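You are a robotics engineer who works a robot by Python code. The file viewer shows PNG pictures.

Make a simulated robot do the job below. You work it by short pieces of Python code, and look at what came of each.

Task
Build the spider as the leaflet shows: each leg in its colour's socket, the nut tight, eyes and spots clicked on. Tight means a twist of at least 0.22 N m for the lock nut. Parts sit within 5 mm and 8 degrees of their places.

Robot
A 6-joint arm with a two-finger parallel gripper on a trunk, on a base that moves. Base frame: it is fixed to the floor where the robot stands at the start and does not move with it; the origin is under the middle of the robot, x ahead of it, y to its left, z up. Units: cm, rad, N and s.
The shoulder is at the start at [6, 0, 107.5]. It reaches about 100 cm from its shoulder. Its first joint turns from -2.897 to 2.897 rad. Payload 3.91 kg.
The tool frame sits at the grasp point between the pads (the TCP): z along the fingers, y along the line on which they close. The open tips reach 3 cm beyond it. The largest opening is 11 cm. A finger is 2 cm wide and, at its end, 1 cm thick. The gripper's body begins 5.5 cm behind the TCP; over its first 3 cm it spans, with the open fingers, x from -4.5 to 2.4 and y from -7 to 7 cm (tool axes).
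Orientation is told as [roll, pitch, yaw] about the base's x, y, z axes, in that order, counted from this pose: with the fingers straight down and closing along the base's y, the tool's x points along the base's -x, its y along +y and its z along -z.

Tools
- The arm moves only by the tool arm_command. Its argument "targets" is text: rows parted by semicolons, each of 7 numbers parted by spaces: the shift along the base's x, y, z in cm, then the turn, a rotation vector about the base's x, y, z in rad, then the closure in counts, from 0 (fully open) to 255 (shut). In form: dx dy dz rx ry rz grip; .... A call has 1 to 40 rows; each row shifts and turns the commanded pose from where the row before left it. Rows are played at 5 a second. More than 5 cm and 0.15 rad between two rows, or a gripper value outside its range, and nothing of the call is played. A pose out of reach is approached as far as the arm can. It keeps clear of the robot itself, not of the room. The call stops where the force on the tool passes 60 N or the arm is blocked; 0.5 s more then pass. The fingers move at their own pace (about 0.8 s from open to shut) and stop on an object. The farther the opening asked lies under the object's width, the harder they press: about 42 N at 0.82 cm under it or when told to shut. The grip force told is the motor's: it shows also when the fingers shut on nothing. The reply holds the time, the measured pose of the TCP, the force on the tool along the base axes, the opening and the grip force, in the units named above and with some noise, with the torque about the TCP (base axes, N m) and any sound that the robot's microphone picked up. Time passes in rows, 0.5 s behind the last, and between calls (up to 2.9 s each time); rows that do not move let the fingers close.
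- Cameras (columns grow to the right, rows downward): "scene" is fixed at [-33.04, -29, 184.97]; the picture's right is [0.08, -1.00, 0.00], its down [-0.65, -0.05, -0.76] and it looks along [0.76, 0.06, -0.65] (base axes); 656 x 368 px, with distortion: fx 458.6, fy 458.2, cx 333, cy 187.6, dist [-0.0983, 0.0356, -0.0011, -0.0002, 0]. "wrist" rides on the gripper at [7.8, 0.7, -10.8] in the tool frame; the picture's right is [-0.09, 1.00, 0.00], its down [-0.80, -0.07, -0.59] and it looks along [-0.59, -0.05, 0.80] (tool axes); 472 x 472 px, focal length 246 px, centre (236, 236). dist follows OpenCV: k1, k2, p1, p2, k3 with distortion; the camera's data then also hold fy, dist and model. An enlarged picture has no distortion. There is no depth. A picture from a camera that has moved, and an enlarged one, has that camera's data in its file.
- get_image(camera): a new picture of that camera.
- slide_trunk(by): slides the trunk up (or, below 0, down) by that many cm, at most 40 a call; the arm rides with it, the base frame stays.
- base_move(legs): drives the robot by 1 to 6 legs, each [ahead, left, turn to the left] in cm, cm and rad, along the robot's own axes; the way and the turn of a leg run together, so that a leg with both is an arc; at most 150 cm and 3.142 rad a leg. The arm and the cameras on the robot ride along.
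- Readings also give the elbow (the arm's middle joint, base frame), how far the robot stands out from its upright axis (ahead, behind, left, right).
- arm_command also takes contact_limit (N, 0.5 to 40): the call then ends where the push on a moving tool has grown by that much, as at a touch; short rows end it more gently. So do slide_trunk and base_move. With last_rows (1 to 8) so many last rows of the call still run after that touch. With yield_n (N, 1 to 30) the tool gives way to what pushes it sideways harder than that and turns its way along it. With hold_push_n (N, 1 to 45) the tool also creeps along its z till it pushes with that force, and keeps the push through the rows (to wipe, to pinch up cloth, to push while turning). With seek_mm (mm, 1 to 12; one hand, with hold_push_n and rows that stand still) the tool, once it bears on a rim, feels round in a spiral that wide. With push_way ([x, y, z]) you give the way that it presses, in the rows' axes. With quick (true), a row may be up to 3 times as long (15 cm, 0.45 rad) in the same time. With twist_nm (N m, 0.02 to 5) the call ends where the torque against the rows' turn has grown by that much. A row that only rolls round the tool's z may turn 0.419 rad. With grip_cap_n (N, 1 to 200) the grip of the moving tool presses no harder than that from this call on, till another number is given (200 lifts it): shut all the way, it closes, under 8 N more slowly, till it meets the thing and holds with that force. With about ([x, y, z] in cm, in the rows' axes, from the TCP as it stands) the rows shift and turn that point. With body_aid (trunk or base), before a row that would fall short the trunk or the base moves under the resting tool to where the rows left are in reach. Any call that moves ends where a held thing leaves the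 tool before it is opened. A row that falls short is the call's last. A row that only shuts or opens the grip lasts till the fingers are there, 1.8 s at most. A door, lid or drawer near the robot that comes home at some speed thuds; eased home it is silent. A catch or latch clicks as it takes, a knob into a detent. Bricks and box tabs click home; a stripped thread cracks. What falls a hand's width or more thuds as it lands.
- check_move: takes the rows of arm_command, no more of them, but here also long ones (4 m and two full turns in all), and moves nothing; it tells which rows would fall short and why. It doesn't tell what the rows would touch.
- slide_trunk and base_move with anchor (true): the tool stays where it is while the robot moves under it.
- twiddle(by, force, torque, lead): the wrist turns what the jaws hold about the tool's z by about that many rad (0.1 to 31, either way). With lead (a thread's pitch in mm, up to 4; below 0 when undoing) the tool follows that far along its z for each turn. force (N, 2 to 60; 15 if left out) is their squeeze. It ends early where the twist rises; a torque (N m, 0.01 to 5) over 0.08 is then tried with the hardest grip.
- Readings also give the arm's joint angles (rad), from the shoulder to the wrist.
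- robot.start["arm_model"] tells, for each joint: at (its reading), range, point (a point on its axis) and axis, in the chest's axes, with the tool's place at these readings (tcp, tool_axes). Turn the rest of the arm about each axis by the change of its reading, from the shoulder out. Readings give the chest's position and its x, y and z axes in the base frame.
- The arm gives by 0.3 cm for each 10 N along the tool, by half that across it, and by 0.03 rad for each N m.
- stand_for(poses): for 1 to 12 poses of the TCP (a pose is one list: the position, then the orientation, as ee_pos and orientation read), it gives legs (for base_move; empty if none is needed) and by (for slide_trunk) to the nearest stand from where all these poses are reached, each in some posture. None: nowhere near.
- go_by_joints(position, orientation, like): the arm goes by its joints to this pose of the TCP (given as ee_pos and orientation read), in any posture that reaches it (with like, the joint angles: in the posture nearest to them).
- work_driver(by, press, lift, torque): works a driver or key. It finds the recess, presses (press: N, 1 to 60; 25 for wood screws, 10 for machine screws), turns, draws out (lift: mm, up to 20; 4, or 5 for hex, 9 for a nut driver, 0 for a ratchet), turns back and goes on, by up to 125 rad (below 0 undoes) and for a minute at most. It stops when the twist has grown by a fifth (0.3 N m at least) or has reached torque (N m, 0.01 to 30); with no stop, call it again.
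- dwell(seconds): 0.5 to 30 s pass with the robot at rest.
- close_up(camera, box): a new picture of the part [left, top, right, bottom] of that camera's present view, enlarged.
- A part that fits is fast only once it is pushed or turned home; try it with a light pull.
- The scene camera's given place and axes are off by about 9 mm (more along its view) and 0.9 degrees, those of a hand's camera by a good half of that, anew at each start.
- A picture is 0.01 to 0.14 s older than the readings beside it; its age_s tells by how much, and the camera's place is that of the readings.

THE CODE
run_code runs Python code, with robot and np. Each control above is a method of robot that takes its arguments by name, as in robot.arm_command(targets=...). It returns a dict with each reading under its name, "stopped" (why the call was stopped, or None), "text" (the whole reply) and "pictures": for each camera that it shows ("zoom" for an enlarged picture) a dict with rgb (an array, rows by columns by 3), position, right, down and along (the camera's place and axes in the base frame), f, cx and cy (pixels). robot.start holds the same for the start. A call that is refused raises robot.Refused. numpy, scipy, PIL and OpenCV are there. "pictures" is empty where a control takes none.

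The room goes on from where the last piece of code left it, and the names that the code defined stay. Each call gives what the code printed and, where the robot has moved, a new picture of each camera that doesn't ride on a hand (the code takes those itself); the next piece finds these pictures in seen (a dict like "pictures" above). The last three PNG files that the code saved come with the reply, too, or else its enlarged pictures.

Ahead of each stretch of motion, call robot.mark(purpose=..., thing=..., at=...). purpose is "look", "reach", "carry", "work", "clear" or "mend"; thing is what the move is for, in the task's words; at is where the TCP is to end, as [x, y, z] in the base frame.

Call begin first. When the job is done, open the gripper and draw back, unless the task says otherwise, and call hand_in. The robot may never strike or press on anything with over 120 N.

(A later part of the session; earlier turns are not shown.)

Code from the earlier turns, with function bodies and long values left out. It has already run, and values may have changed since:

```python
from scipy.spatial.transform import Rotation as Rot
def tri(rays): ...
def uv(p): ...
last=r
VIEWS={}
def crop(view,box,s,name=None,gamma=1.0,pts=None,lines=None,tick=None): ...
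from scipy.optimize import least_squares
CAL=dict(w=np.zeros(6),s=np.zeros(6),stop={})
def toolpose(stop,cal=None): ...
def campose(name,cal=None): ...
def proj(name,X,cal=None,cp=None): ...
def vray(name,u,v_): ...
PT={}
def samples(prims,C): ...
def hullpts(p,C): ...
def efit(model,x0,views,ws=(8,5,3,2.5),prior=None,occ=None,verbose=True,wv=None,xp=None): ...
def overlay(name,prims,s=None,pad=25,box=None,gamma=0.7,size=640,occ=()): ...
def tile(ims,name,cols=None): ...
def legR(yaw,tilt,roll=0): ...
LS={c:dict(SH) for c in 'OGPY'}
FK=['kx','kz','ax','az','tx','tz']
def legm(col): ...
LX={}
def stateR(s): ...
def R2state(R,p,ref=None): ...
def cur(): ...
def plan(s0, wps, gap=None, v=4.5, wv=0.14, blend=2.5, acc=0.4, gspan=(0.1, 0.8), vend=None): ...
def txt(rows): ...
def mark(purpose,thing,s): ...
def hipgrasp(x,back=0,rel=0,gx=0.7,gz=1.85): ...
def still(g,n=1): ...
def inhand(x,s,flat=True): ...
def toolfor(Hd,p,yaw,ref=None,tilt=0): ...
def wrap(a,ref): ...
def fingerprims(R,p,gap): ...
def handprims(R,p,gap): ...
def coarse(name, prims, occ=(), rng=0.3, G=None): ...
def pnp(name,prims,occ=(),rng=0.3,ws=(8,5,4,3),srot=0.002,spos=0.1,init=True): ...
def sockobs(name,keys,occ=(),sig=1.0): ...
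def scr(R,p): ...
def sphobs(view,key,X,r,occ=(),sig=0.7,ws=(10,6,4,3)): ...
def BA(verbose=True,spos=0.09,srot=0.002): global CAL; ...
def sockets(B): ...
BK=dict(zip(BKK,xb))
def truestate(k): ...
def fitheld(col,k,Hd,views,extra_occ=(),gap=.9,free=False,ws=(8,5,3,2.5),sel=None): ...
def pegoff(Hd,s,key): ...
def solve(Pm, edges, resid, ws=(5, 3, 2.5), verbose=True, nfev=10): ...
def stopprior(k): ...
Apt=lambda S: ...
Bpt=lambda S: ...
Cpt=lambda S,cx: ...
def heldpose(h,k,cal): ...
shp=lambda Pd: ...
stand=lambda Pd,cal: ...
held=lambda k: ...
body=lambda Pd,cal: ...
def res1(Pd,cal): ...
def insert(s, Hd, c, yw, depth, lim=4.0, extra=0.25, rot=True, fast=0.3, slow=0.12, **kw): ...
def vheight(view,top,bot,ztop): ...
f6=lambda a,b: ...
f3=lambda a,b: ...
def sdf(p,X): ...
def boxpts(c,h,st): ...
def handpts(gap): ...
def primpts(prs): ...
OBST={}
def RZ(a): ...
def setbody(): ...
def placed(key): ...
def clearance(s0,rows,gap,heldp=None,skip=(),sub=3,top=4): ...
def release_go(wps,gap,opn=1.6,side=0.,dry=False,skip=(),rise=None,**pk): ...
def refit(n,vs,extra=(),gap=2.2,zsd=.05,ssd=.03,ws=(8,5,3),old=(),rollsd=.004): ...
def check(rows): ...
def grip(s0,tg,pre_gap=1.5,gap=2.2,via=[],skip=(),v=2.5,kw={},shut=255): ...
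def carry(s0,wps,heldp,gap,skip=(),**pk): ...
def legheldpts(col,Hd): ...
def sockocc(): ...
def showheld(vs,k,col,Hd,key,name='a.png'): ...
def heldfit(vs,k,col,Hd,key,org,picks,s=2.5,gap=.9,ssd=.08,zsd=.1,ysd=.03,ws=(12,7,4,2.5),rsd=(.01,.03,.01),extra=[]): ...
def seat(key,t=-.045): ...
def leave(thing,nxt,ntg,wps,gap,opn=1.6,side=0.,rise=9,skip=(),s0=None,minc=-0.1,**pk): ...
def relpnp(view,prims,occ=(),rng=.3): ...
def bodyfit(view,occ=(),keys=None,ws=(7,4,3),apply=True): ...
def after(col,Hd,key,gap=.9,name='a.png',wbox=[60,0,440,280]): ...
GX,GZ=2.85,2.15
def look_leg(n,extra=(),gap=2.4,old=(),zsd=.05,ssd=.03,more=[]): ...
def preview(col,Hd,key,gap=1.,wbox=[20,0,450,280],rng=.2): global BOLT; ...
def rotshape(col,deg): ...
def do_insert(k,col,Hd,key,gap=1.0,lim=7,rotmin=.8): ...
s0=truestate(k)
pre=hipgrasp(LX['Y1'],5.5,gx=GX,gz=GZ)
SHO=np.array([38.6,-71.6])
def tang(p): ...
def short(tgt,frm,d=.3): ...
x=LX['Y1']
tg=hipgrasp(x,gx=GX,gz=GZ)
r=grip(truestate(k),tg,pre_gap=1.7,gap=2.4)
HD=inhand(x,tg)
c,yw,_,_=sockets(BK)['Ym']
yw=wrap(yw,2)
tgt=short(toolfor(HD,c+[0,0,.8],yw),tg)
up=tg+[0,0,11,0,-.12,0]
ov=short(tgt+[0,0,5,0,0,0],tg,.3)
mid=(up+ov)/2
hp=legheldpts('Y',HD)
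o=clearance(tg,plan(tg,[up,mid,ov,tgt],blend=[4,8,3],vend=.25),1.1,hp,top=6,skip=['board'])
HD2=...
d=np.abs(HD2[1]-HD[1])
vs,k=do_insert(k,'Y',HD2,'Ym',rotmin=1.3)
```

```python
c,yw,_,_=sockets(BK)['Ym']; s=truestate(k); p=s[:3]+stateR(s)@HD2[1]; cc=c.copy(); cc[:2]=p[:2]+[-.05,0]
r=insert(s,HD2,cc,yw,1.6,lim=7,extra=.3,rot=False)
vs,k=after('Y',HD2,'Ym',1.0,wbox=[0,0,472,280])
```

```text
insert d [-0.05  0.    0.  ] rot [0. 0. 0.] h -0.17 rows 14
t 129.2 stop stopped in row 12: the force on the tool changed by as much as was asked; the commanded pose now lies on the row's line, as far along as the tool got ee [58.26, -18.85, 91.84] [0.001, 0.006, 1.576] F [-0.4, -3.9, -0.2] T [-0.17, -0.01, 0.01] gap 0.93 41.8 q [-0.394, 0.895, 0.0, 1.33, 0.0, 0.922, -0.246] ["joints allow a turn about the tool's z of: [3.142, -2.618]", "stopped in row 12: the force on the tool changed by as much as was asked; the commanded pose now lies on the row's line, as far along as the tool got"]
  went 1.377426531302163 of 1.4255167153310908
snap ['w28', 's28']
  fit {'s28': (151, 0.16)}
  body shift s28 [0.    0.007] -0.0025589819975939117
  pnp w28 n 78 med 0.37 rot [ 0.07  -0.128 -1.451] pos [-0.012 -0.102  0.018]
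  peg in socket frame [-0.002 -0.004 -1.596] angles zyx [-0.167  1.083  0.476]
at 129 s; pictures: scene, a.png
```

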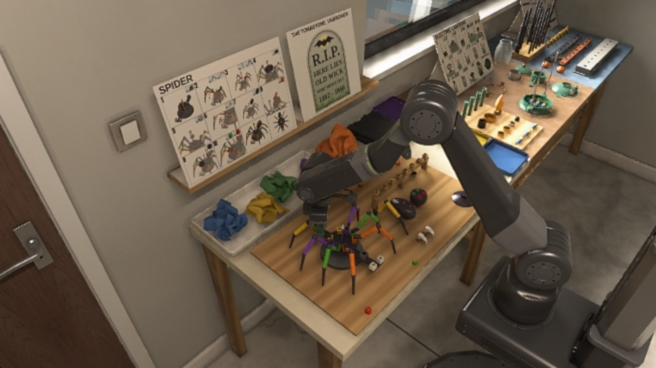

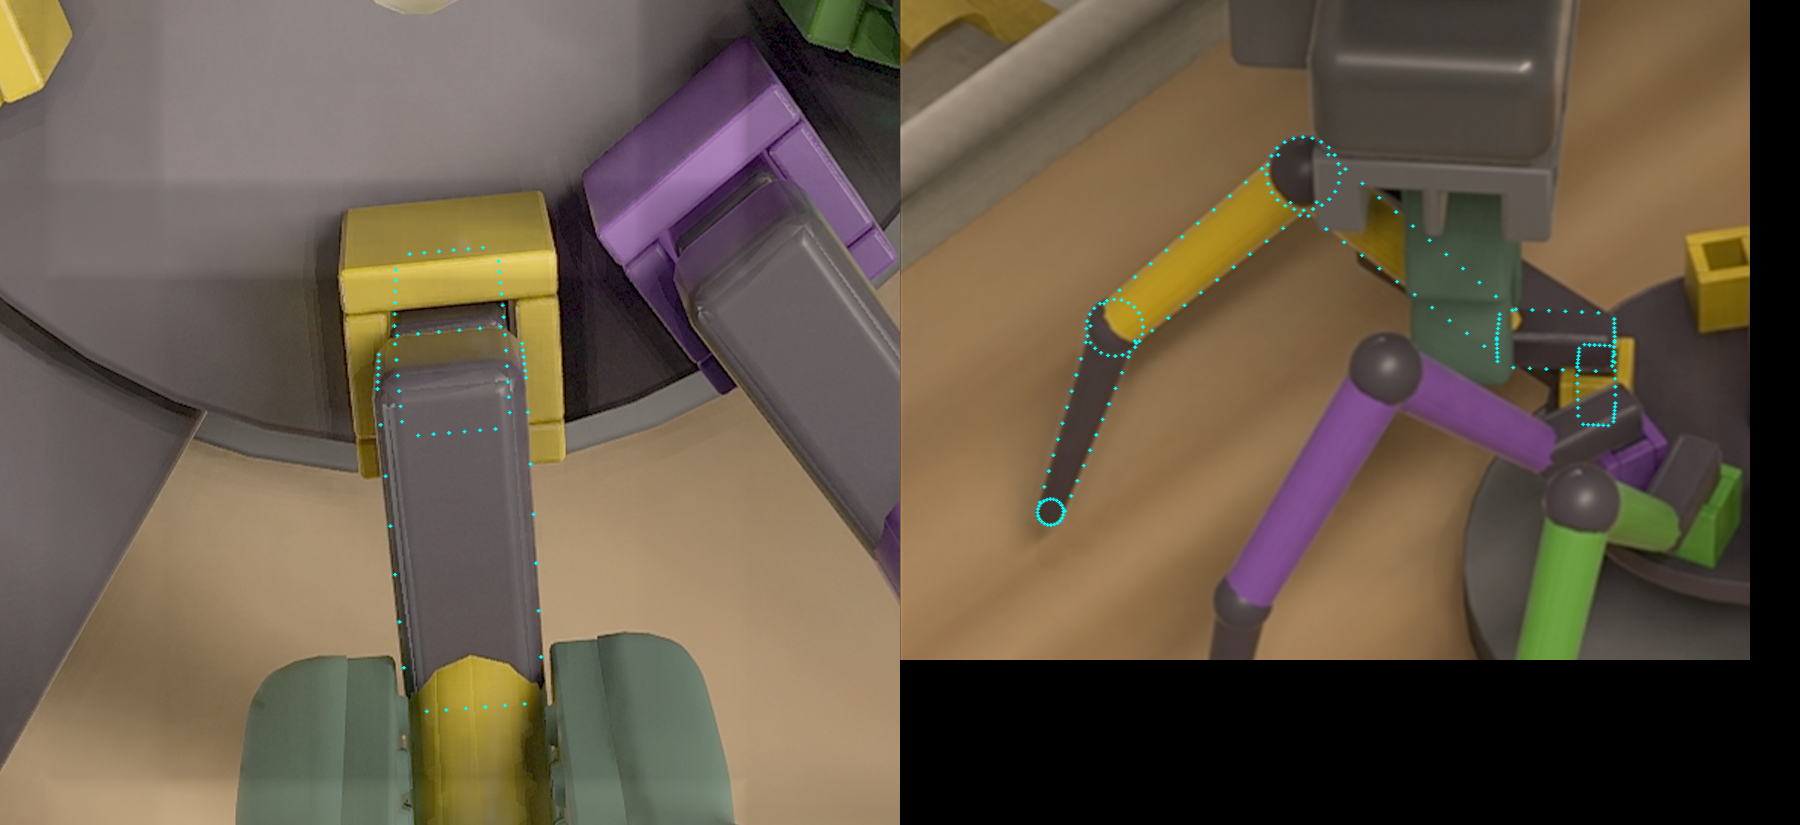

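```python
seat('Ym'); K_YM=k
def around(view,X,rad,size=640,gamma=.6,pts=None):
    q=proj(view,X); R_,p_=campose(view); d=(np.array(X)-p_)@R_[:,2]; h=int(rad*VIEWS[view]['f']/d); b=[int(q[0])-h,int(q[1])-h,int(q[0])+h,int(q[1])+h]; s=size/(2*h)
    print(view,'org',b[:2],'s',round(s,4)); return crop(view,b,s,gamma=gamma,pts=None if pts is None else proj(view,np.array(pts)))
Xa=np.array([74.2,-43.3,86.5])
tile([around(v,Xa,6.5) for v in ('w1','s1','w6','w9','w11','w14')],'a.png',3)
Xh=np.array([79.6,-48.3,86.5])
tile([around(v,Xh,4.5) for v in ('s1','w6','w9','w11','w14','w21')],'b.png',3)
```

```text
w1 org [19, 706] s 1.2261
s1 org [855, 375] s 2.6016
w6 org [284, 1127] s 0.8696
w9 org [1784, 909] s 0.9091
w11 org [2018, 909] s 0.8466
w14 org [620, -866] s 0.4992
s1 org [984, 353] s 3.8554
w6 org [430, 971] s 1.0031
w9 org [2036, 611] s 1.0256
w11 org [2370, 1256] s 1.3502
w14 org [87, -677] s 0.7191
w21 org [1771, 1362] s 1.5094
at 129 s; pictures: a.png, b.png
```

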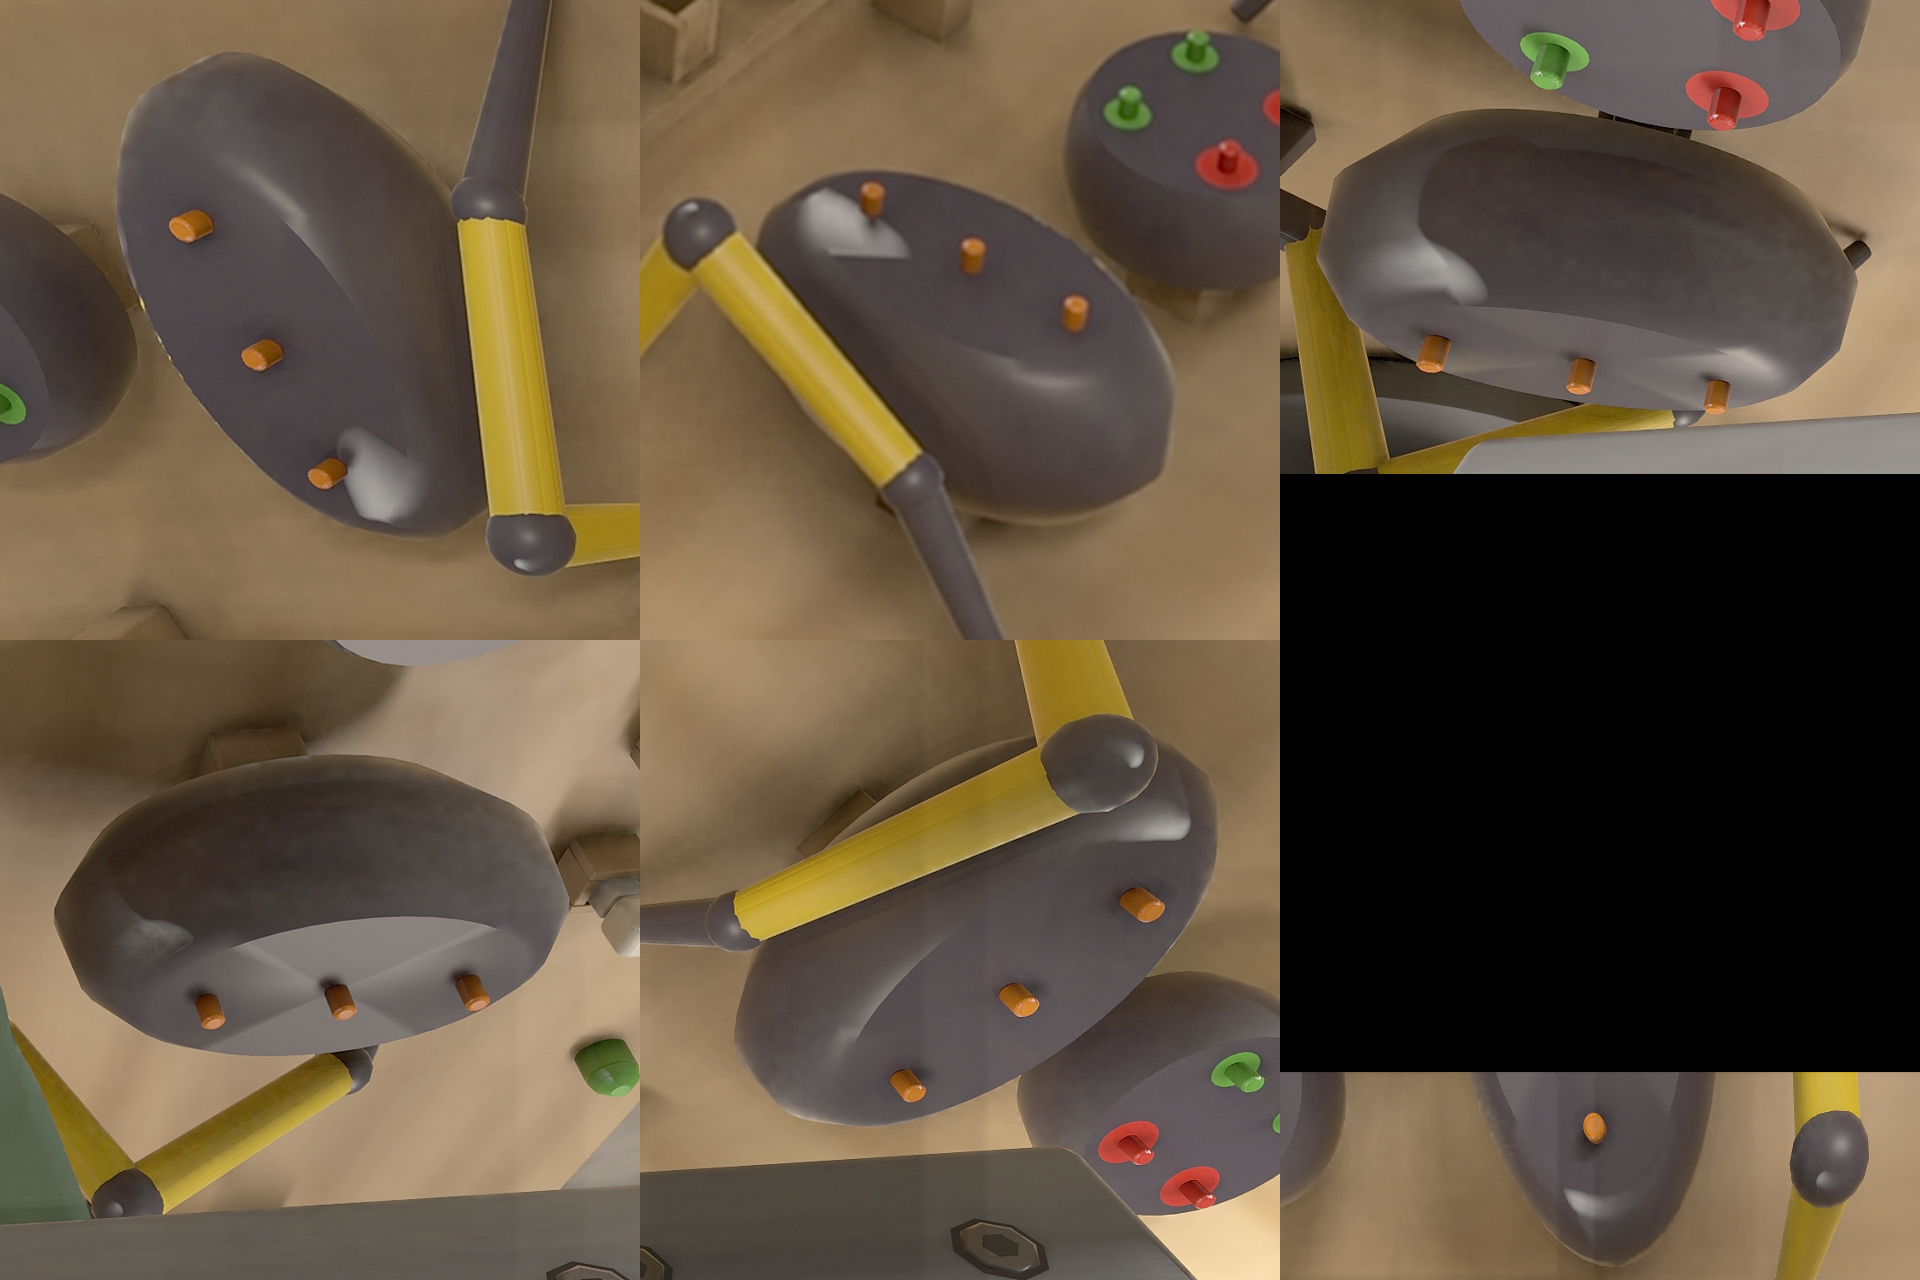

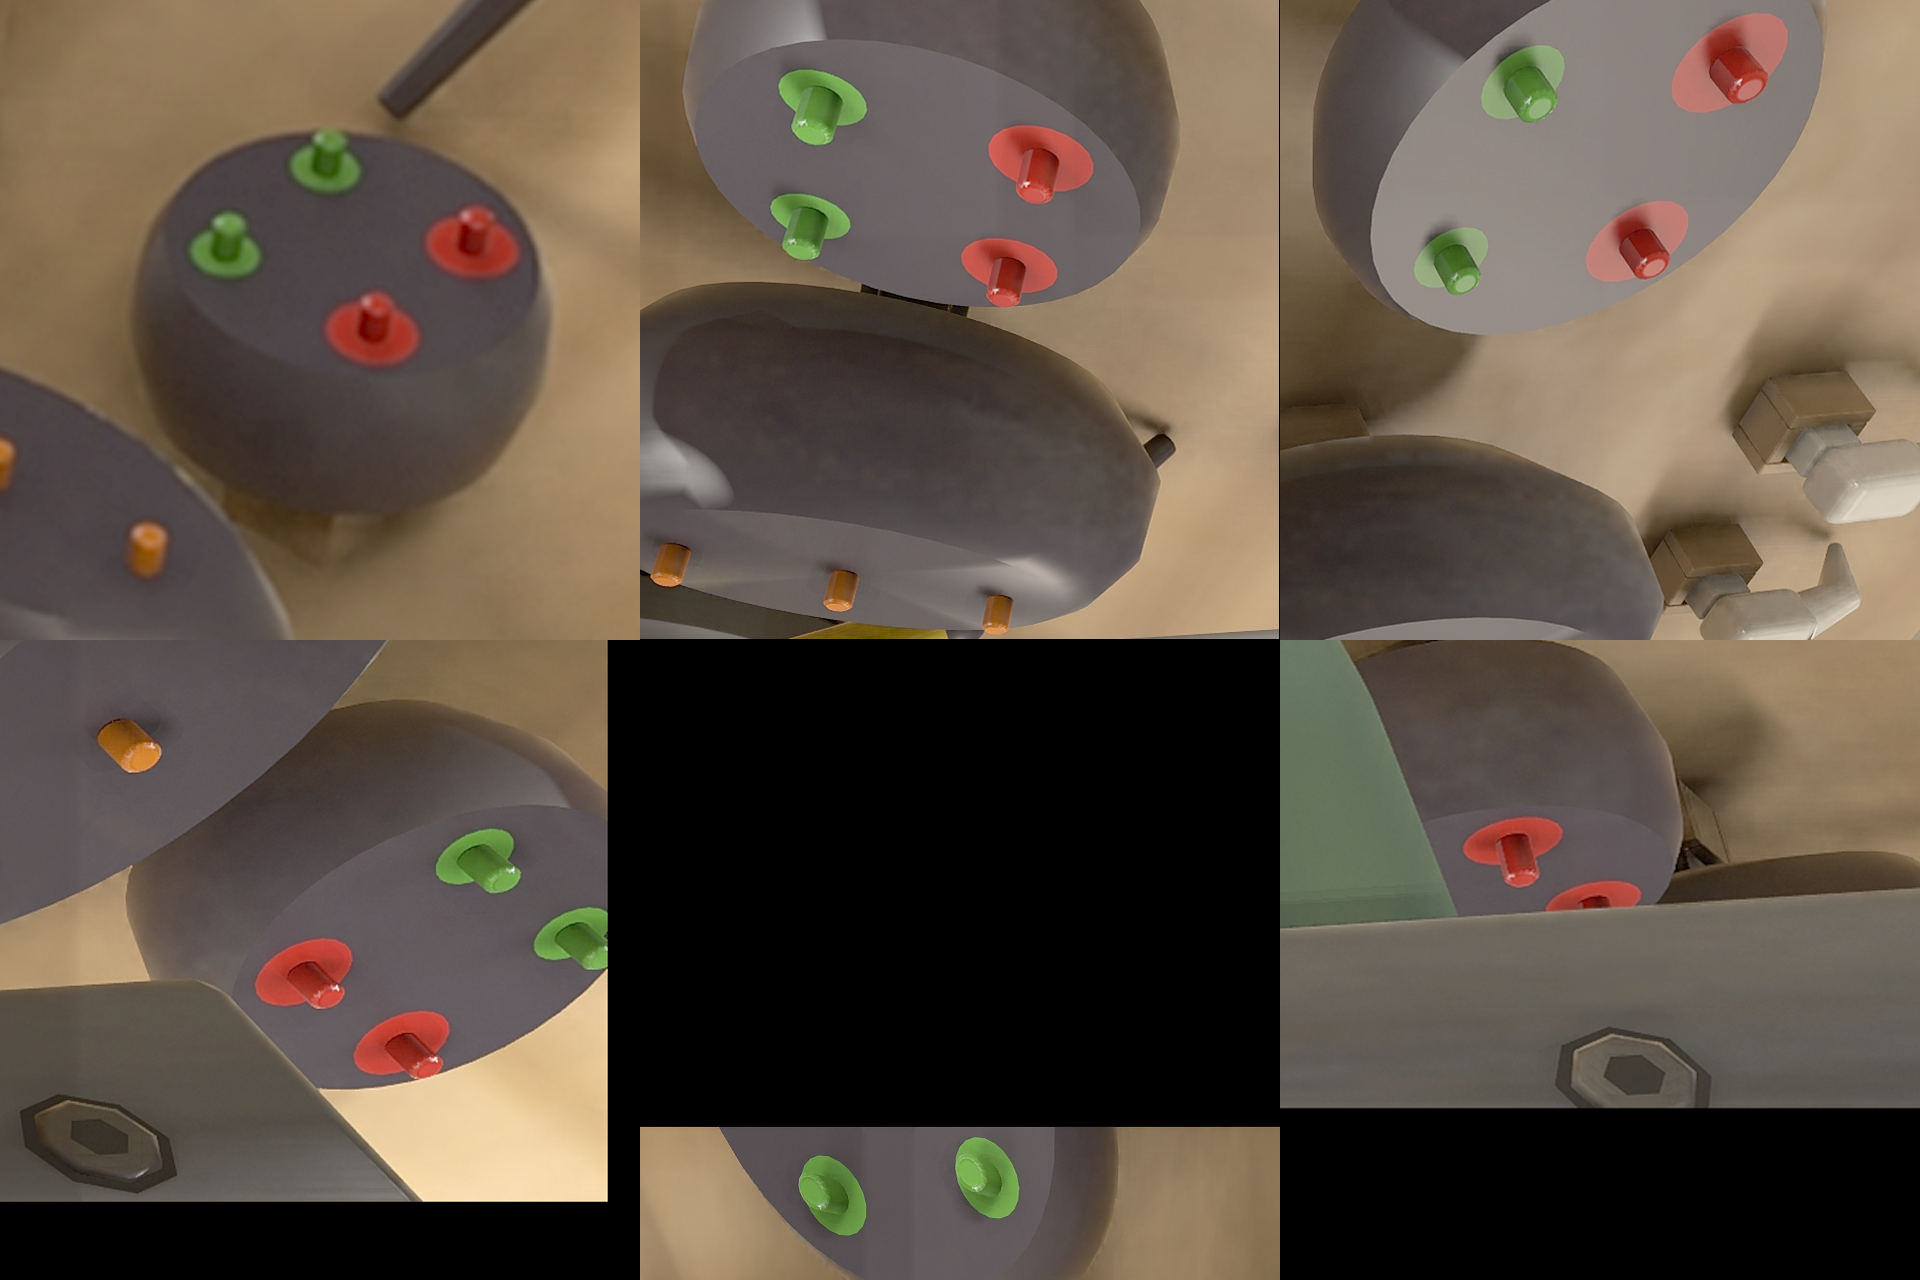

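```python
PK=[]
def pk(view,org,s,off,d):
    for n,q in d.items(): PK.append((view,n,org[0]+(q[0]-off[0])/s,org[1]+(q[1]-off[1])/s))
pk('w1',(19,706),1.2261,(0,0),dict(ab1=(181,228),ab2=(253,358),ab3=(319,477)))
pk('s1',(855,375),2.6016,(640,0),dict(ab3=(873,190),ab2=(973,246),ab1=(1076,303)))
pk('w6',(284,1127),.8696,(1280,0),dict(ab3=(1429,366),ab2=(1579,388),ab1=(1716,408)))
pk('w9',(1784,909),.9091,(0,640),dict(ab3=(212,1022),ab2=(345,1013),ab1=(478,1003)))
pk('w11',(2018,909),.8466,(640,640),dict(ab3=(1151,910),ab2=(1026,1006),ab1=(914,1092)))
pk('w14',(620,-866),.4992,(1280,640),dict(ab3=(1595,1128)))
pk('s1',(984,353),3.8554,(0,0),dict(g1=(229,222),g2=(331,138),r1=(377,301),r2=(477,215)))
pk('w6',(430,971),1.0031,(640,0),dict(g2=(813,133),g1=(800,249),r2=(1035,192),r1=(1003,297)))
pk('w9',(2036,611),1.0256,(1280,0),dict(g2=(1540,108),g1=(1465,283),r2=(1750,90),r1=(1655,266)))
pk('w11',(2370,1256),1.3502,(0,640),dict(g1=(504,881),r1=(329,998),r2=(428,1068)))
pk('w14',(87,-677),.7191,(640,640),dict(g2=(814,1191),g1=(970,1173)))
pk('w21',(1771,1362),1.5094,(1280,640),dict(r2=(1522,878)))
nm=sorted({p[1] for p in PK}); Pm={}
for n in nm: X=tri([vray(v,u,w) for v,m,u,w in PK if m==n])[0]; Pm[n]=(X,X,5)
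for k_ in ('6','9','14','21'): Pm['stop:'+k_]=(CAL['stop'][k_],CAL['stop'][k_],[.0012]*3+[.05]*3)
Pd,sg=solve(Pm,[],lambda Pd,cal:[(proj(v,Pd[m],cal)-[u,w])/(1.5 if v[0]=='w' else .6) for v,m,u,w in PK],ws=(1,),nfev=20)
for n in nm: PT[n]=Pd[n]; print(n,Pd[n],uv(Pd[n]),sg[n])
_s0=samples
def samples(prims,C):
    out=[]
    for i,p in enumerate(prims):
        if p[0]=='ell':
            _,c,R,h,zt=p; d=(R.T@(C-c))/h; D=np.linalg.norm(d); d=d/D; e1=np.cross(d,[0.3,0.5,0.81]); e1/=np.linalg.norm(e1); e2=np.cross(d,e1); an=np.linspace(0,2*np.pi,48,endpoint=False)
            L=(d/D+np.sqrt(1-1/D**2)*(np.outer(np.cos(an),e1)+np.outer(np.sin(an),e2)))*h; T=(np.outer(-np.sin(an),e1)+np.outer(np.cos(an),e2))*h
            out.append((L@R.T+c,T@R.T/np.linalg.norm(T,axis=1)[:,None],L[:,2]<zt,np.full(48,i)))
        elif p[0]=='ellc':
            _,c,R,a_,b_=p; an=np.linspace(0,2*np.pi,48,endpoint=False); T=np.outer(-a_*np.sin(an),R[:,0])+np.outer(b_*np.cos(an),R[:,1])
            out.append((c+np.outer(a_*np.cos(an),R[:,0])+np.outer(b_*np.sin(an),R[:,1]),T/np.linalg.norm(T,axis=1)[:,None],np.ones(48,bool),np.full(48,i)))
        else:
            X,T,M,I=_s0([p],C); out.append((X,T,M,I+i))
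    return tuple(np.concatenate(a) for a in zip(*out))
_h0=hullpts
def hullpts(p,C):
    if p[0]=='ell':
        X=samples([p],C)[0]; L=(X-p[1])@p[2]; L[:,2]=np.minimum(L[:,2],p[4]); return L@p[2].T+p[1]
    return _h0(p,C)
def blob(x):
    c=np.array(x[:3]); R=RZ(x[3]); h=np.array(x[4:7]); zt=x[7]; k_=np.sqrt(max(1-(zt/h[2])**2,.01)); return [('ell',c,R,h,zt),('ellc',c+[0,0,zt],R,h[0]*k_,h[1]*k_)]
ca=(PT['ab1']+PT['ab2']+PT['ab3'])/3; ya=np.arctan2(*(PT['ab1']-PT['ab3'])[1::-1]); ch=(PT['g1']+PT['g2']+PT['r1']+PT['r2'])/4; yh=np.arctan2(*(PT['r1']+PT['r2']-PT['g1']-PT['g2'])[1::-1]); print(ca,np.degrees(ya),ch,np.degrees(yh))
XA=np.array([ca[0],ca[1],ca[2]-2.7,ya,5.2,2.8,2.9,2.1]); XH=np.array([ch[0],ch[1],ch[2]-2.2,yh,2.9,2.9,2.9,1.6])
tile([overlay(v,blob(XA)) for v in ('s1','w9','w6')]+[overlay(v,blob(XH)) for v in ('s1','w9','w6')],'a.png',3)
```

```text
edges []
  pts [ 0.9  1.5  1.   1.2  1.4  1.4 -0.6  1.5  0.3  1.9  0.3  2.1 -0.1 -0.3 -0.2  0.  -0.1 -0.   0.4  0.1 -0.1 -0.2 -0.  -0.2  0.6  1.4  0.6  1.7  0.7  1.8 -0.3 -0.2  0.1
  1.2 -0.7  0.9 -0.   1.5 -0.6  1.5 -0.5 -0.3  0.2 -0.1 -0.2  0.4  0.3 -0.1  0.3  0.2  0.2 -0.1 -0.2 -0.2 -0.5  0.1  0.9  1.3  1.   1.   0.5  1.5 -0.4 -0.2  0.6  0.3
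 -0.3 -0.4]
ab1 [ 73.097 -45.386  88.127] [42.638 13.316] [0.022 0.016 0.023]
ab2 [ 74.618 -43.392  88.13 ] [42.646 15.824] [0.022 0.016 0.023]
ab3 [ 76.151 -41.394  88.125] [42.662 18.342] [0.019 0.014 0.022]
g1 [ 81.575 -47.099  86.475] [50.431 17.071] [0.02  0.014 0.021]
g2 [ 83.545 -48.625  86.484] [52.922 17.043] [0.022 0.015 0.023]
r1 [ 80.054 -49.086  86.472] [50.419 14.568] [0.022 0.016 0.021]
r2 [ 82.017 -50.6    86.481] [52.897 14.547] [0.021 0.015 0.02 ]
[ 74.622 -43.39   88.127] -127.41868350663465 [ 81.798 -48.853  86.478] -127.57811651971082
at 129 s; pictures: a.png
```

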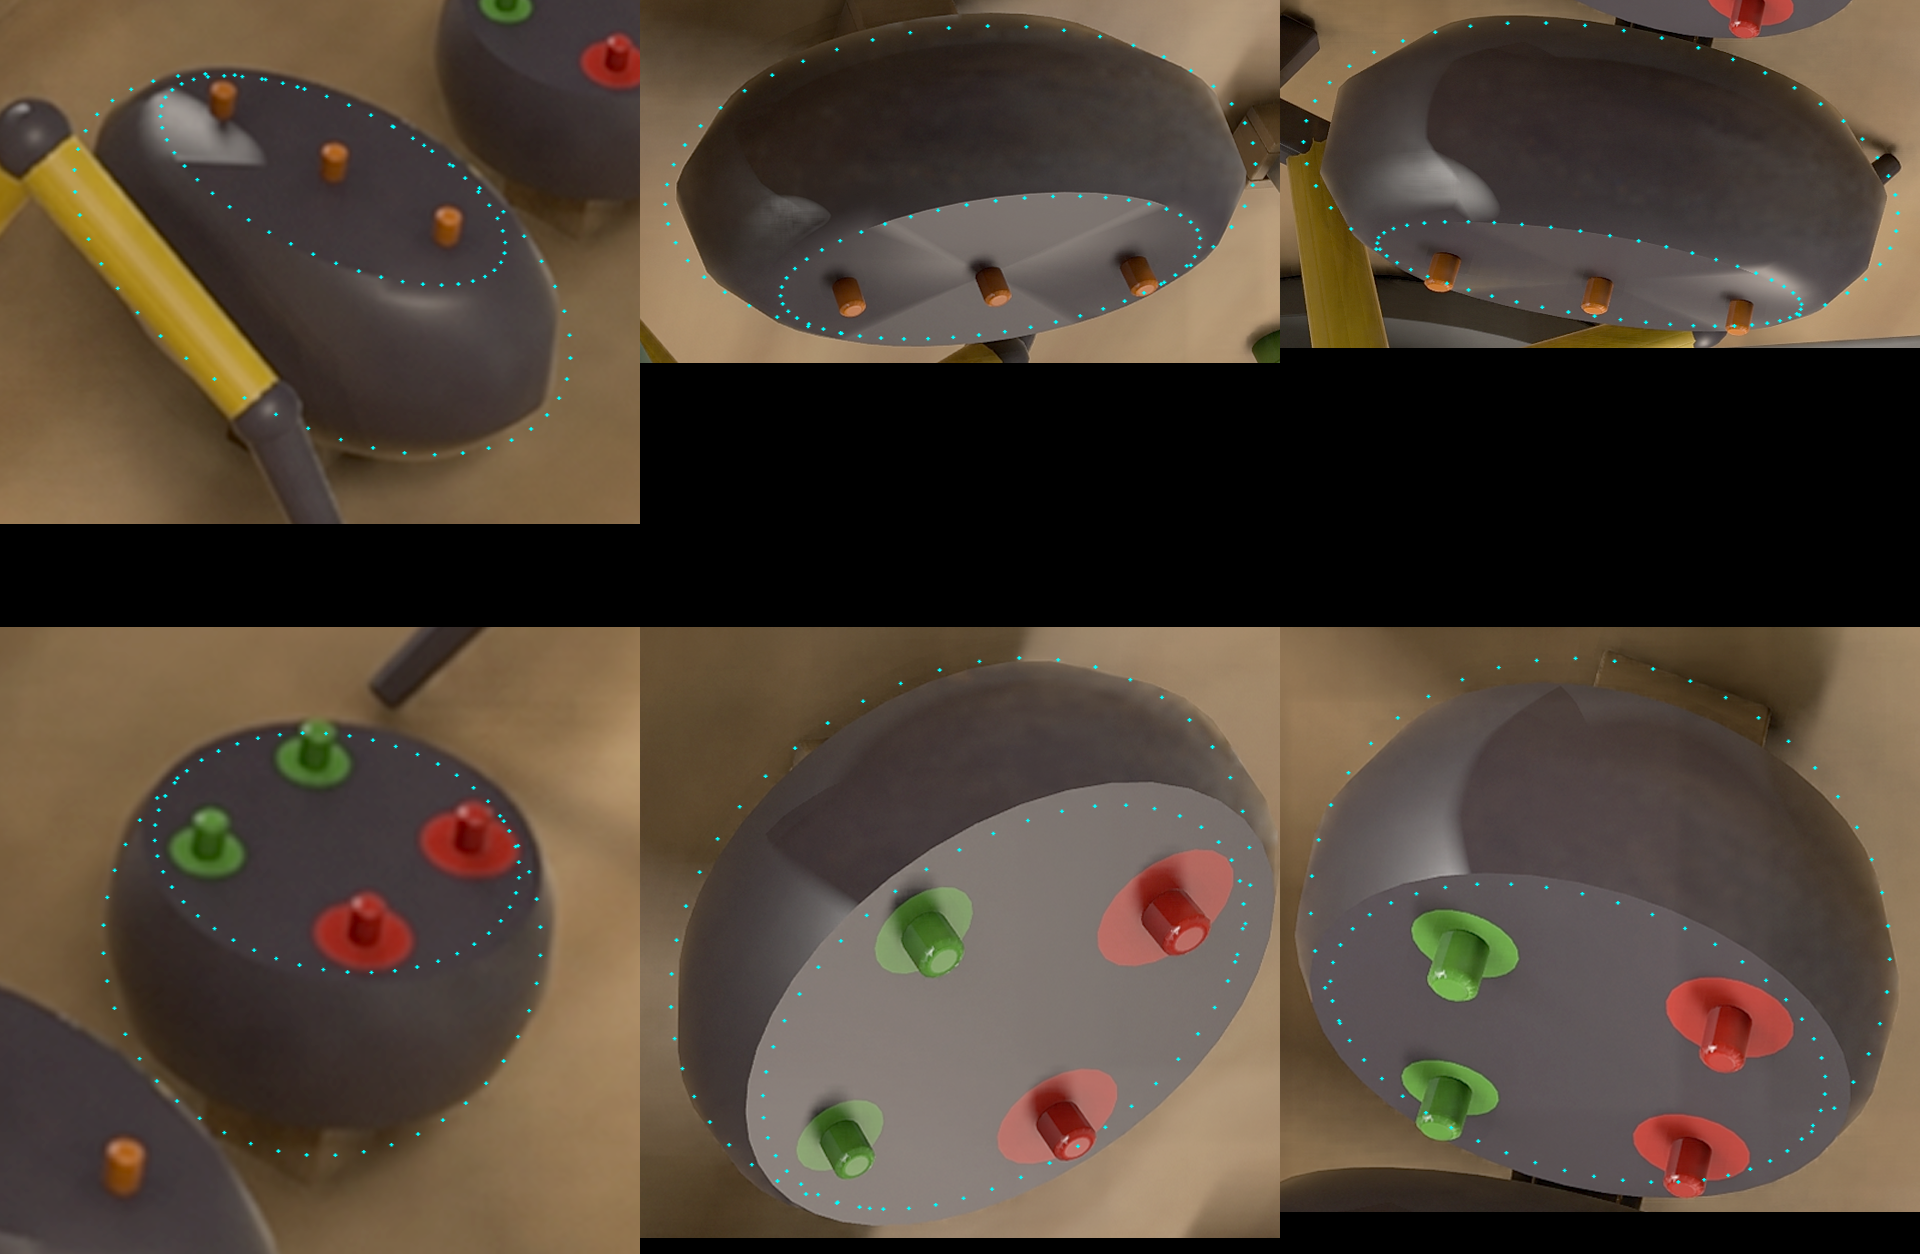

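```python
XA[4:8]=[5.0,2.9,3.0,2.1]; XA[2]=85.4
XA=efit(blob,XA,['s1','w9','w6','w1','w11'],ws=(20,12,6,4),prior=[.03,.03,.3,.005,.3,.3,.3,.3],occ={v:OBST['Y2'] for v in('s1','w1','w11')}); print(XA)
XH[2]=84.7; XH[7]=1.2
XH=efit(blob,XH,['s1','w9','w6'],ws=(20,12,6,4),prior=[.1,.1,.3,.005,.3,.3,.3,.3]); print(XH)
tile([overlay(v,blob(XA)) for v in ('s1','w9','w6')]+[overlay(v,blob(XH)) for v in ('s1','w9','w6')],'a.png',3)
_sdf0=sdf
def sdf(p,X):
    if p[0]=='ell':
        L=(X-p[1])@p[2]; k0=np.linalg.norm(L/p[3],axis=1); k1=np.linalg.norm(L/p[3]**2,axis=1); return np.maximum(k0*(k0-1)/k1,L[:,2]-p[4]-.6)
    return _sdf0(p,X)
OBST['abd']=blob(XA)[:1]; OBST['head']=blob(XH)[:1]
x=LX['Y2'].copy(); x[6:]=[LS['Y'][q] for q in FK]; x[4]=LX['Y1'][4]; x[2]=81.01
LX['Y2']=x=efit(legm('Y'),x,['s1','w1','w11','w14'],ws=(10,6,4,3),prior=[.3,.3,.03,.03,.01,.004]+[.05]*6,wv={'w11':.5,'w14':.5}); print('Y2',x[:3],uv(x),np.degrees(x[3:6]),x[6:]); OBST['Y2']=legm('Y')(x)
def twistgrasp(x,ang,back=0,gx=GX,gz=GZ):
    s=hipgrasp(x,back,gx=gx,gz=gz); Rl=legR(*x[3:6]); S=LS['Y']; a=x[:3]+Rl@[S['fx'],0,S['fz']]; d=Rl@np.array([x[6]-S['fx'],0,x[7]-S['fz']]); d/=np.linalg.norm(d)
    Q=Rot.from_rotvec(d*np.radians(ang)).as_matrix(); return R2state(Q@stateR(s),a+Q@(s[:3]-a),s[3])
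s0=truestate(K_YM)
for ang in (8,12,16,20):
  for gx,gz in((GX,GZ),(3.6,2.9)):
    tgx=twistgrasp(x,ang,0,gx,gz); bk=twistgrasp(x,ang,5.5,gx,gz); Hx=inhand(x,tgx,flat=False); c,yw,_,_=sockets(BK)['Yp']; fin=toolfor(Hx,c-[0,0,1.6],yw)
    rows=plan(s0,[s0+[0,0,12,0,0,0],bk+[0,0,6,0,0,0],bk,tgx,tgx+[0,0,10,0,0,0]],v=13,wv=.4,acc=1); print(ang,gx,np.degrees(tgx[3:]),np.degrees(fin[3:]),robot.check_move(targets=txt(rows))['text'][:100]); clearance(bk,plan(bk,[tgx]),2.2,top=3); clearance(fin,still(0),1.7,top=2,skip=['Y2'])
```

```text
fit {'s1': (55, 0.5), 'w9': (69, 0.86), 'w6': (68, 1.12), 'w1': (57, 0.83), 'w11': (58, 1.34)}
[ 74.626 -43.378  85.403  -2.212   4.899   2.762   3.348   2.182]
  fit {'s1': (69, 0.37), 'w9': (78, 0.47), 'w6': (68, 1.26)}
[ 81.786 -48.886  84.602  -2.227   2.971   2.97    2.903   1.322]
  fit {'s1': (123, 0.54), 'w1': (131, 0.6), 'w11': (131, 0.41), 'w14': (60, 0.35)}
Y2 [ 75.178 -35.066  80.966] [38.066 22.798] [-127.61    19.188    0.014] [ 5.996  6.821 10.225  1.996 12.008 -3.913]
8 2.85 [-121.333   19.361    3.302] [22.793  0.277  5.347] would fall short: row 11, 12 (row 11: joint 6 at its end (1 is at the shoulder); short by 3.4 cm and
  clearance [('Y2', (0.55, 2)), ('abd', (0.84, 2)), ('Pp', (0.98, 2))] of 3
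  clearance [('Pp', (0.67, 0)), ('body', (1.22, 0))] of 1
8 3.6 [-121.333   19.361    3.302] [22.793  0.277  5.347] would fall short: row 11, 12 (row 11: joint 6 at its end (1 is at the shoulder); short by 3.4 cm and
  clearance [('abd', (0.47, 2)), ('Y2', (0.52, 2)), ('Pp', (1.39, 2))] of 3
  clearance [('Pp', (1.0, 0)), ('body', (2.26, 0))] of 1
12 2.85 [-118.197   19.575    4.942] [25.737  0.623  8.01 ] would fall short: row 11, 12 (row 11: joint 6 at its end (1 is at the shoulder); short by 2.4 cm and
  clearance [('Pp', (0.46, 2)), ('Y2', (0.55, 2)), ('abd', (0.85, 2))] of 3
  clearance [('Pp', (0.56, 0)), ('body', (1.2, 0))] of 1
12 3.6 [-118.197   19.575    4.942] [25.737  0.623  8.01 ] would fall short: row 11, 12 (row 11: joint 6 at its end (1 is at the shoulder); short by 2.4 cm and
  clearance [('abd', (0.47, 2)), ('Y2', (0.52, 2)), ('Pp', (0.83, 2))] of 3
  clearance [('Pp', (0.92, 0)), ('body', (2.25, 0))] of 1
16 2.85 [-115.064   19.873    6.57 ] [28.663  1.104 10.651] would fall short: row 11, 12 (row 11: joint 6 at its end (1 is at the shoulder); short by 2.2 cm and
  clearance [('Pp', (-0.11, 2)), ('Y2', (0.53, 2)), ('abd', (0.87, 2))] of 3
  clearance [('Pp', (0.49, 0)), ('body', (1.19, 0))] of 1
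16 3.6 [-115.064   19.873    6.57 ] [28.663  1.104 10.651] would fall short: row 11, 12 (row 11: joint 6 at its end (1 is at the shoulder); short by 2.1 cm and
  clearance [('Pp', (0.44, 2)), ('abd', (0.5, 2)), ('Y2', (0.52, 2))] of 3
  clearance [('Pp', (0.89, 0)), ('body', (2.24, 0))] of 1
20 2.85 [-111.934   20.254    8.182] [31.564  1.72  13.266] would fall short: row 10, 11 (row 10: joint 6 at its end (1 is at the shoulder); short by 1.0 cm and
  clearance [('Pp', (-0.21, 2)), ('Y2', (0.51, 2)), ('abd', (0.92, 2))] of 3
  clearance [('Pp', (0.46, 0)), ('body', (1.18, 0))] of 1
20 3.6 [-111.934   20.254    8.182] [31.564  1.72  13.266] would fall short: row 10 (row 10: joint 6 at its end (1 is at the shoulder); short by 1.0 cm and 0.0
  clearance [('Pp', (0.38, 2)), ('Y2', (0.52, 2)), ('abd', (0.54, 2))] of 3
  clearance [('Pp', (0.85, 0)), ('body', (2.23, 0))] of 1
at 129 s; pictures: scene, a.png
```

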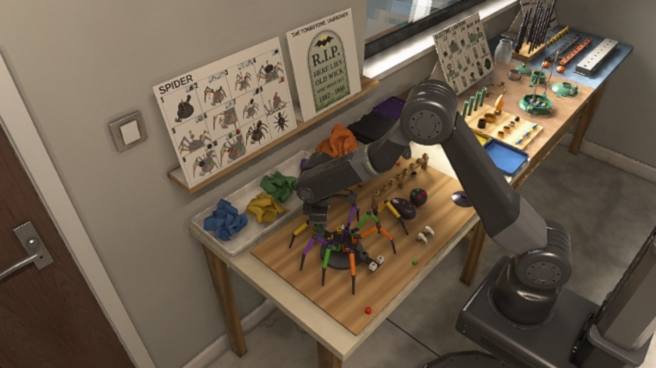

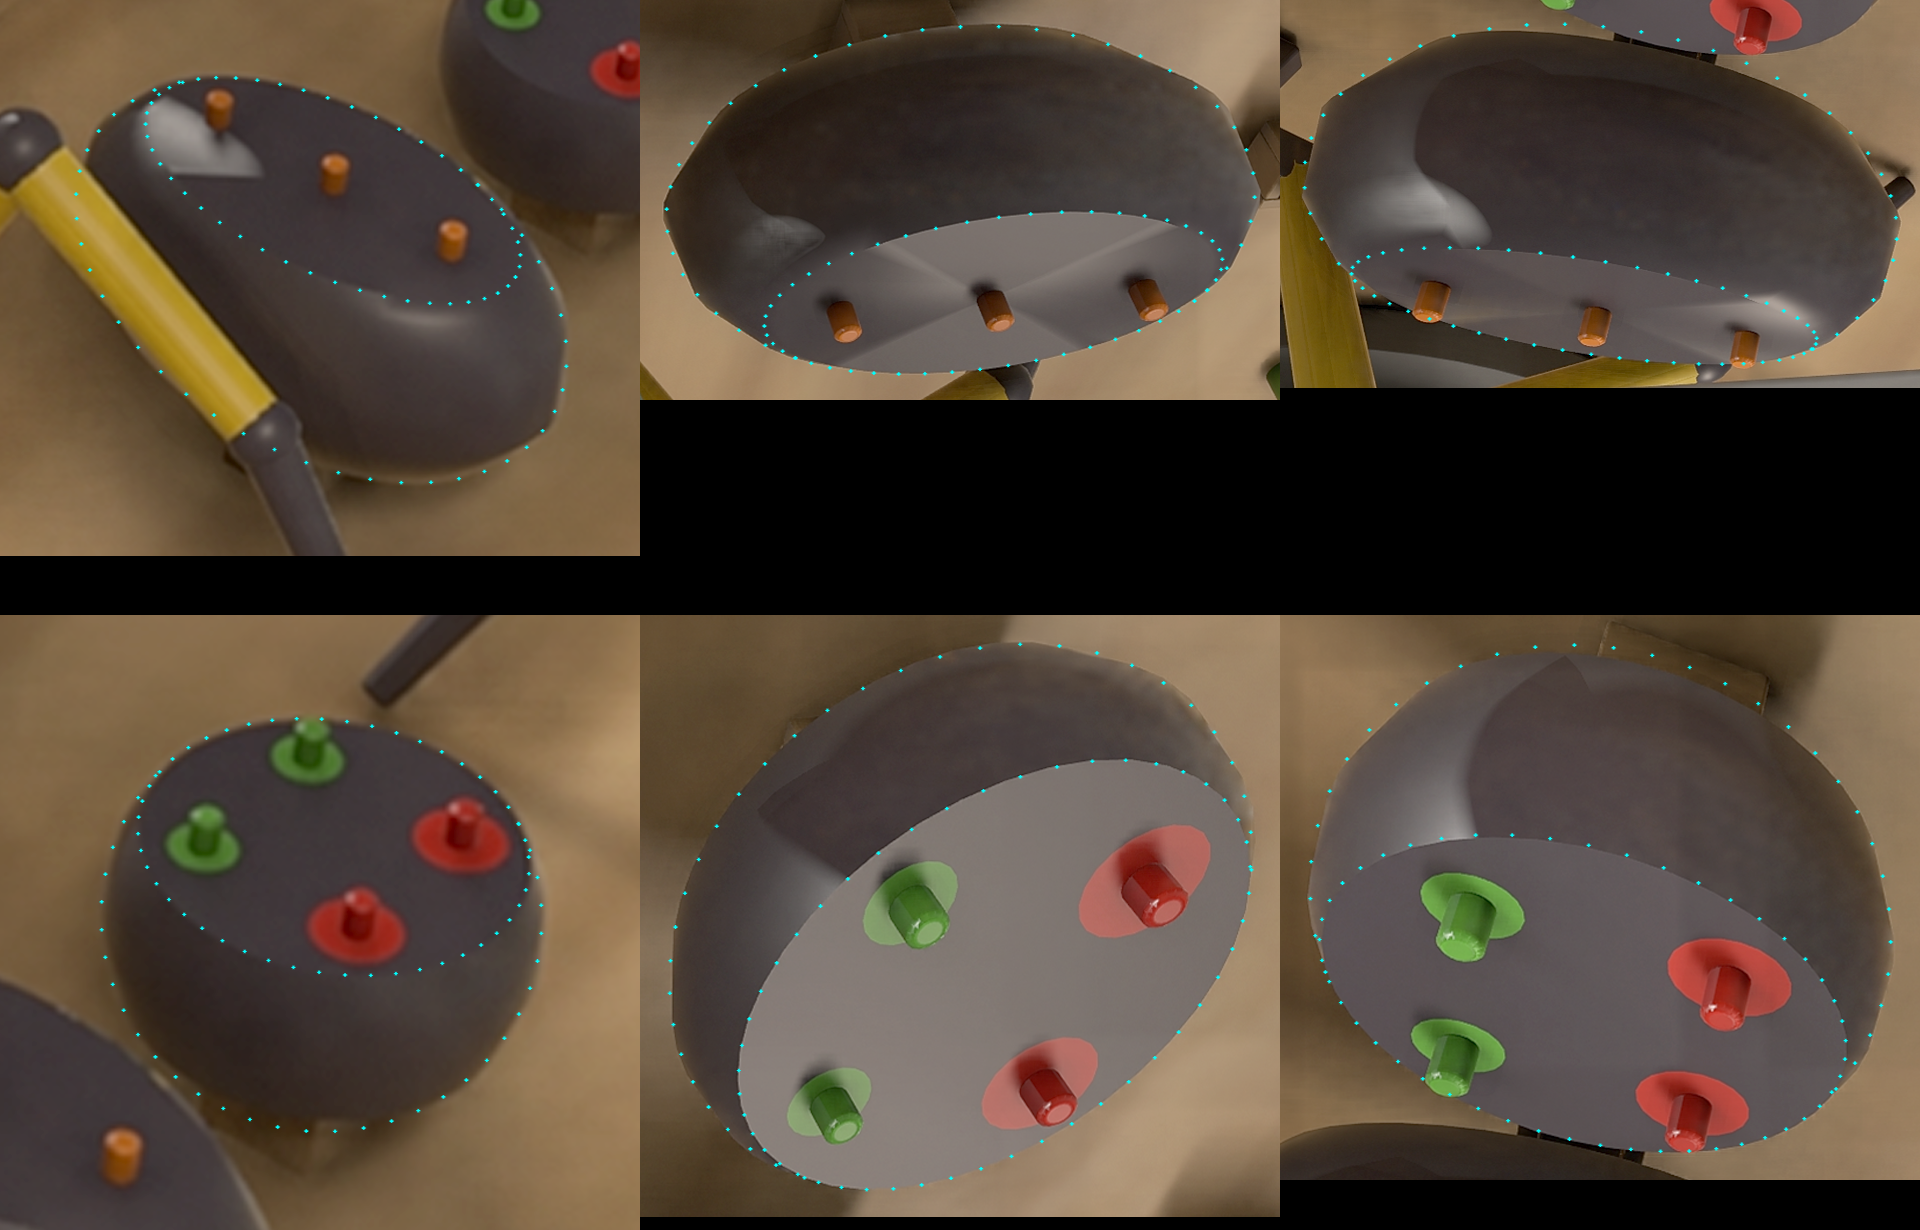

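```python
AM=robot.start['arm_model']; JP=np.array(AM['point']); JA=np.array(AM['axis']); Q0=np.array(AM['at']); JR=np.array(AM['range']); JI=[0,1,3,4,5,6]
CH=[np.array([35.04,-76.53,107.46]),RZ(0.937)]
def fk(q):
    R=np.eye(3); t=np.zeros(3); pts=[]
    for i in JI:
        pts.append(CH[0]+CH[1]@(R@JP[i]+t)); Q=Rot.from_rotvec(JA[i]/np.linalg.norm(JA[i])*(q[i]-Q0[i])).as_matrix(); t=t+R@(JP[i]-Q@JP[i]); R=R@Q
    return CH[1]@R@np.array(AM['tool_axes']).T,CH[0]+CH[1]@(R@np.array(AM['tcp'])+t),pts
def ik(s,q0):
    Rt=stateR(s)
    def f(x):
        q=np.zeros(7); q[JI]=x; R,p,_=fk(q); return np.concatenate([p-s[:3],30*Rot.from_matrix(R@Rt.T).as_rotvec()])
    r=least_squares(f,np.array(q0)[JI]); q=np.zeros(7); q[JI]=r.x; return q,np.abs(r.fun).max()
print(fk(np.array(last['joint angles']))[1],last['ee_pos'])
def seed(s): d=s[:2]-SHO; j1=-(np.arctan2(d[1],d[0])+.11-.937); return np.array([j1,.9,0,1.3,0,.9,.937-s[3]-j1])
def grasp2(x,ang,rel,back=0,gx=GX,gz=GZ,col='Y'):
    s=hipgrasp(x,back,rel=np.radians(rel),gx=gx,gz=gz); Rl=legR(*x[3:6]); S=LS[col]; a=x[:3]+Rl@[S['fx'],0,S['fz']]; d=Rl@np.array([x[6]-S['fx'],0,x[7]-S['fz']]); d/=np.linalg.norm(d)
    Q=Rot.from_rotvec(d*np.radians(ang)).as_matrix(); return R2state(Q@stateR(s),a+Q@(s[:3]-a),s[3])
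x=LX['Y2']
for rel in (0,-10):
  for ang in (-24,-16,-8,0,8,16,24):
    tgx=grasp2(x,ang,rel); bk=grasp2(x,ang,rel,5.5)
    if ang<0: tgx[3]+=2*np.pi; bk[3]+=2*np.pi
    Hx=inhand(x,tgx,flat=False); c,yw,_,_=sockets(BK)['Yp']; fin=toolfor(Hx,c-[0,0,1.6],yw)
    print(rel,ang,np.degrees(tgx[3:]),ik(tgx,seed(tgx))[0],ik(bk,seed(bk))[0][6]); clearance(bk,plan(bk,[tgx]),2.2,top=3); clearance(fin,still(0),1.7,top=2,skip=['Y2'])
```

```text
[ 58.185 -19.088  91.943] [58.26, -18.85, 91.84]
0 -24 [213.589  20.709  -9.775] [ 0.135  1.023  0.     1.259  0.261  1.191 -3.032] -3.0177392262228104
  clearance [('abd', (0.17, 2)), ('Y2', (0.48, 2)), ('rack', (1.99, 1))] of 3
  clearance [('Pp', (0.87, 0)), ('body', (1.17, 0))] of 1
0 -16 [219.844  19.867  -6.571] [ 0.098  1.024  0.     1.263  0.174  1.189 -3.07 ] -3.0598267868653033
  clearance [('abd', (0.31, 2)), ('Y2', (0.53, 2)), ('rack', (1.81, 2))] of 3
  clearance [('Pp', (0.9, 0)), ('body', (1.19, 0))] of 1
0 -8 [226.113  19.358  -3.302] [ 0.061  1.023  0.     1.274  0.087  1.179 -3.107] -3.101736226299972
  clearance [('abd', (0.53, 2)), ('Y2', (0.55, 2)), ('rack', (1.65, 0))] of 3
  clearance [('Pp', (0.98, 0)), ('body', (1.22, 0))] of 1
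0 0 [-127.61    19.188    0.   ] [ 0.024  1.022  0.     1.293 -0.001  1.162  3.141] 3.14112926261444
  clearance [('Y2', (0.55, 2)), ('abd', (0.82, 2)), ('rack', (1.44, 1))] of 3
  clearance [('Pp', (0.95, 0)), ('body', (1.26, 0))] of 1
0 8 [-121.333   19.361    3.302] [-0.012  1.02   0.     1.32  -0.091  1.137  3.11 ] 3.1038571649378075
  clearance [('Y2', (0.55, 2)), ('abd', (0.84, 2)), ('Pp', (0.98, 2))] of 3
  clearance [('Pp', (0.67, 0)), ('body', (1.22, 0))] of 1
0 16 [-115.064   19.873    6.57 ] [-0.047  1.017  0.     1.353 -0.184  1.106  3.083] 3.071123585510685
  clearance [('Pp', (-0.11, 2)), ('Y2', (0.53, 2)), ('abd', (0.87, 2))] of 3
  clearance [('Pp', (0.49, 0)), ('body', (1.19, 0))] of 1
0 24 [-108.808   20.718    9.774] [-0.081  1.014  0.     1.393 -0.282  1.069  3.063] 3.0444579222495625
  clearance [('Pp', (-0.25, 2)), ('Y2', (0.48, 2)), ('rack', (0.86, 2))] of 3
  clearance [('Pp', (0.41, 0)), ('body', (1.17, 0))] of 1
-10 -24 [211.868  10.847  -9.306] [ 0.118  0.948  0.     1.398  0.253  0.953 -3.026] -3.010736053164575
  clearance [('abd', (0.1, 2)), ('Y2', (0.5, 2)), ('board', (2.56, 2))] of 3
  clearance [('Pp', (0.94, 0)), ('body', (1.3, 0))] of 1
-10 -16 [218.688   9.929  -6.272] [ 0.086  0.948  0.     1.404  0.169  0.949 -3.066] -3.0554654108570616
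  clearance [('abd', (0.14, 2)), ('Y2', (0.53, 2)), ('rack', (2.49, 2))] of 3
  clearance [('Pp', (0.94, 0)), ('body', (1.31, 0))] of 1
-10 -8 [225.533   9.374  -3.157] [ 0.055  0.948  0.     1.416  0.085  0.938 -3.105] -3.0996229274432596
  clearance [('abd', (0.28, 2)), ('Y2', (0.53, 2)), ('rack', (2.34, 1))] of 3
  clearance [('Pp', (1.0, 0)), ('body', (1.33, 0))] of 1
-10 0 [-127.61     9.188    0.   ] [ 0.024  0.948  0.     1.433 -0.001  0.922  3.141] 3.141110987096827
  clearance [('abd', (0.5, 2)), ('Y2', (0.53, 2)), ('rack', (2.14, 2))] of 3
  clearance [('Pp', (1.01, 0)), ('body', (1.35, 0))] of 1
-10 8 [-120.752    9.376    3.157] [-0.006  0.947  0.     1.457 -0.09   0.899  3.108] 3.101583908812018
  clearance [('Y2', (0.53, 2)), ('abd', (0.78, 2)), ('Pp', (1.26, 2))] of 3
  clearance [('Pp', (0.79, 0)), ('body', (1.33, 0))] of 1
-10 16 [-113.908    9.935    6.272] [-0.035  0.945  0.     1.487 -0.183  0.87   3.08 ] 3.066307820761809
  clearance [('Y2', (0.53, 2)), ('abd', (0.86, 2)), ('Pp', (1.01, 2))] of 3
  clearance [('Pp', (0.74, 0)), ('body', (1.31, 0))] of 1
-10 24 [-107.088   10.855    9.304] [-0.063  0.943  0.     1.522 -0.282  0.836  3.06 ] 3.0367602351580443
  clearance [('Y2', (0.5, 2)), ('abd', (0.96, 2)), ('rack', (1.3, 2))] of 3
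  clearance [('Pp', (0.78, 0)), ('body', (1.3, 0))] of 1
at 129 s; pictures: none, as the robot has not moved
```

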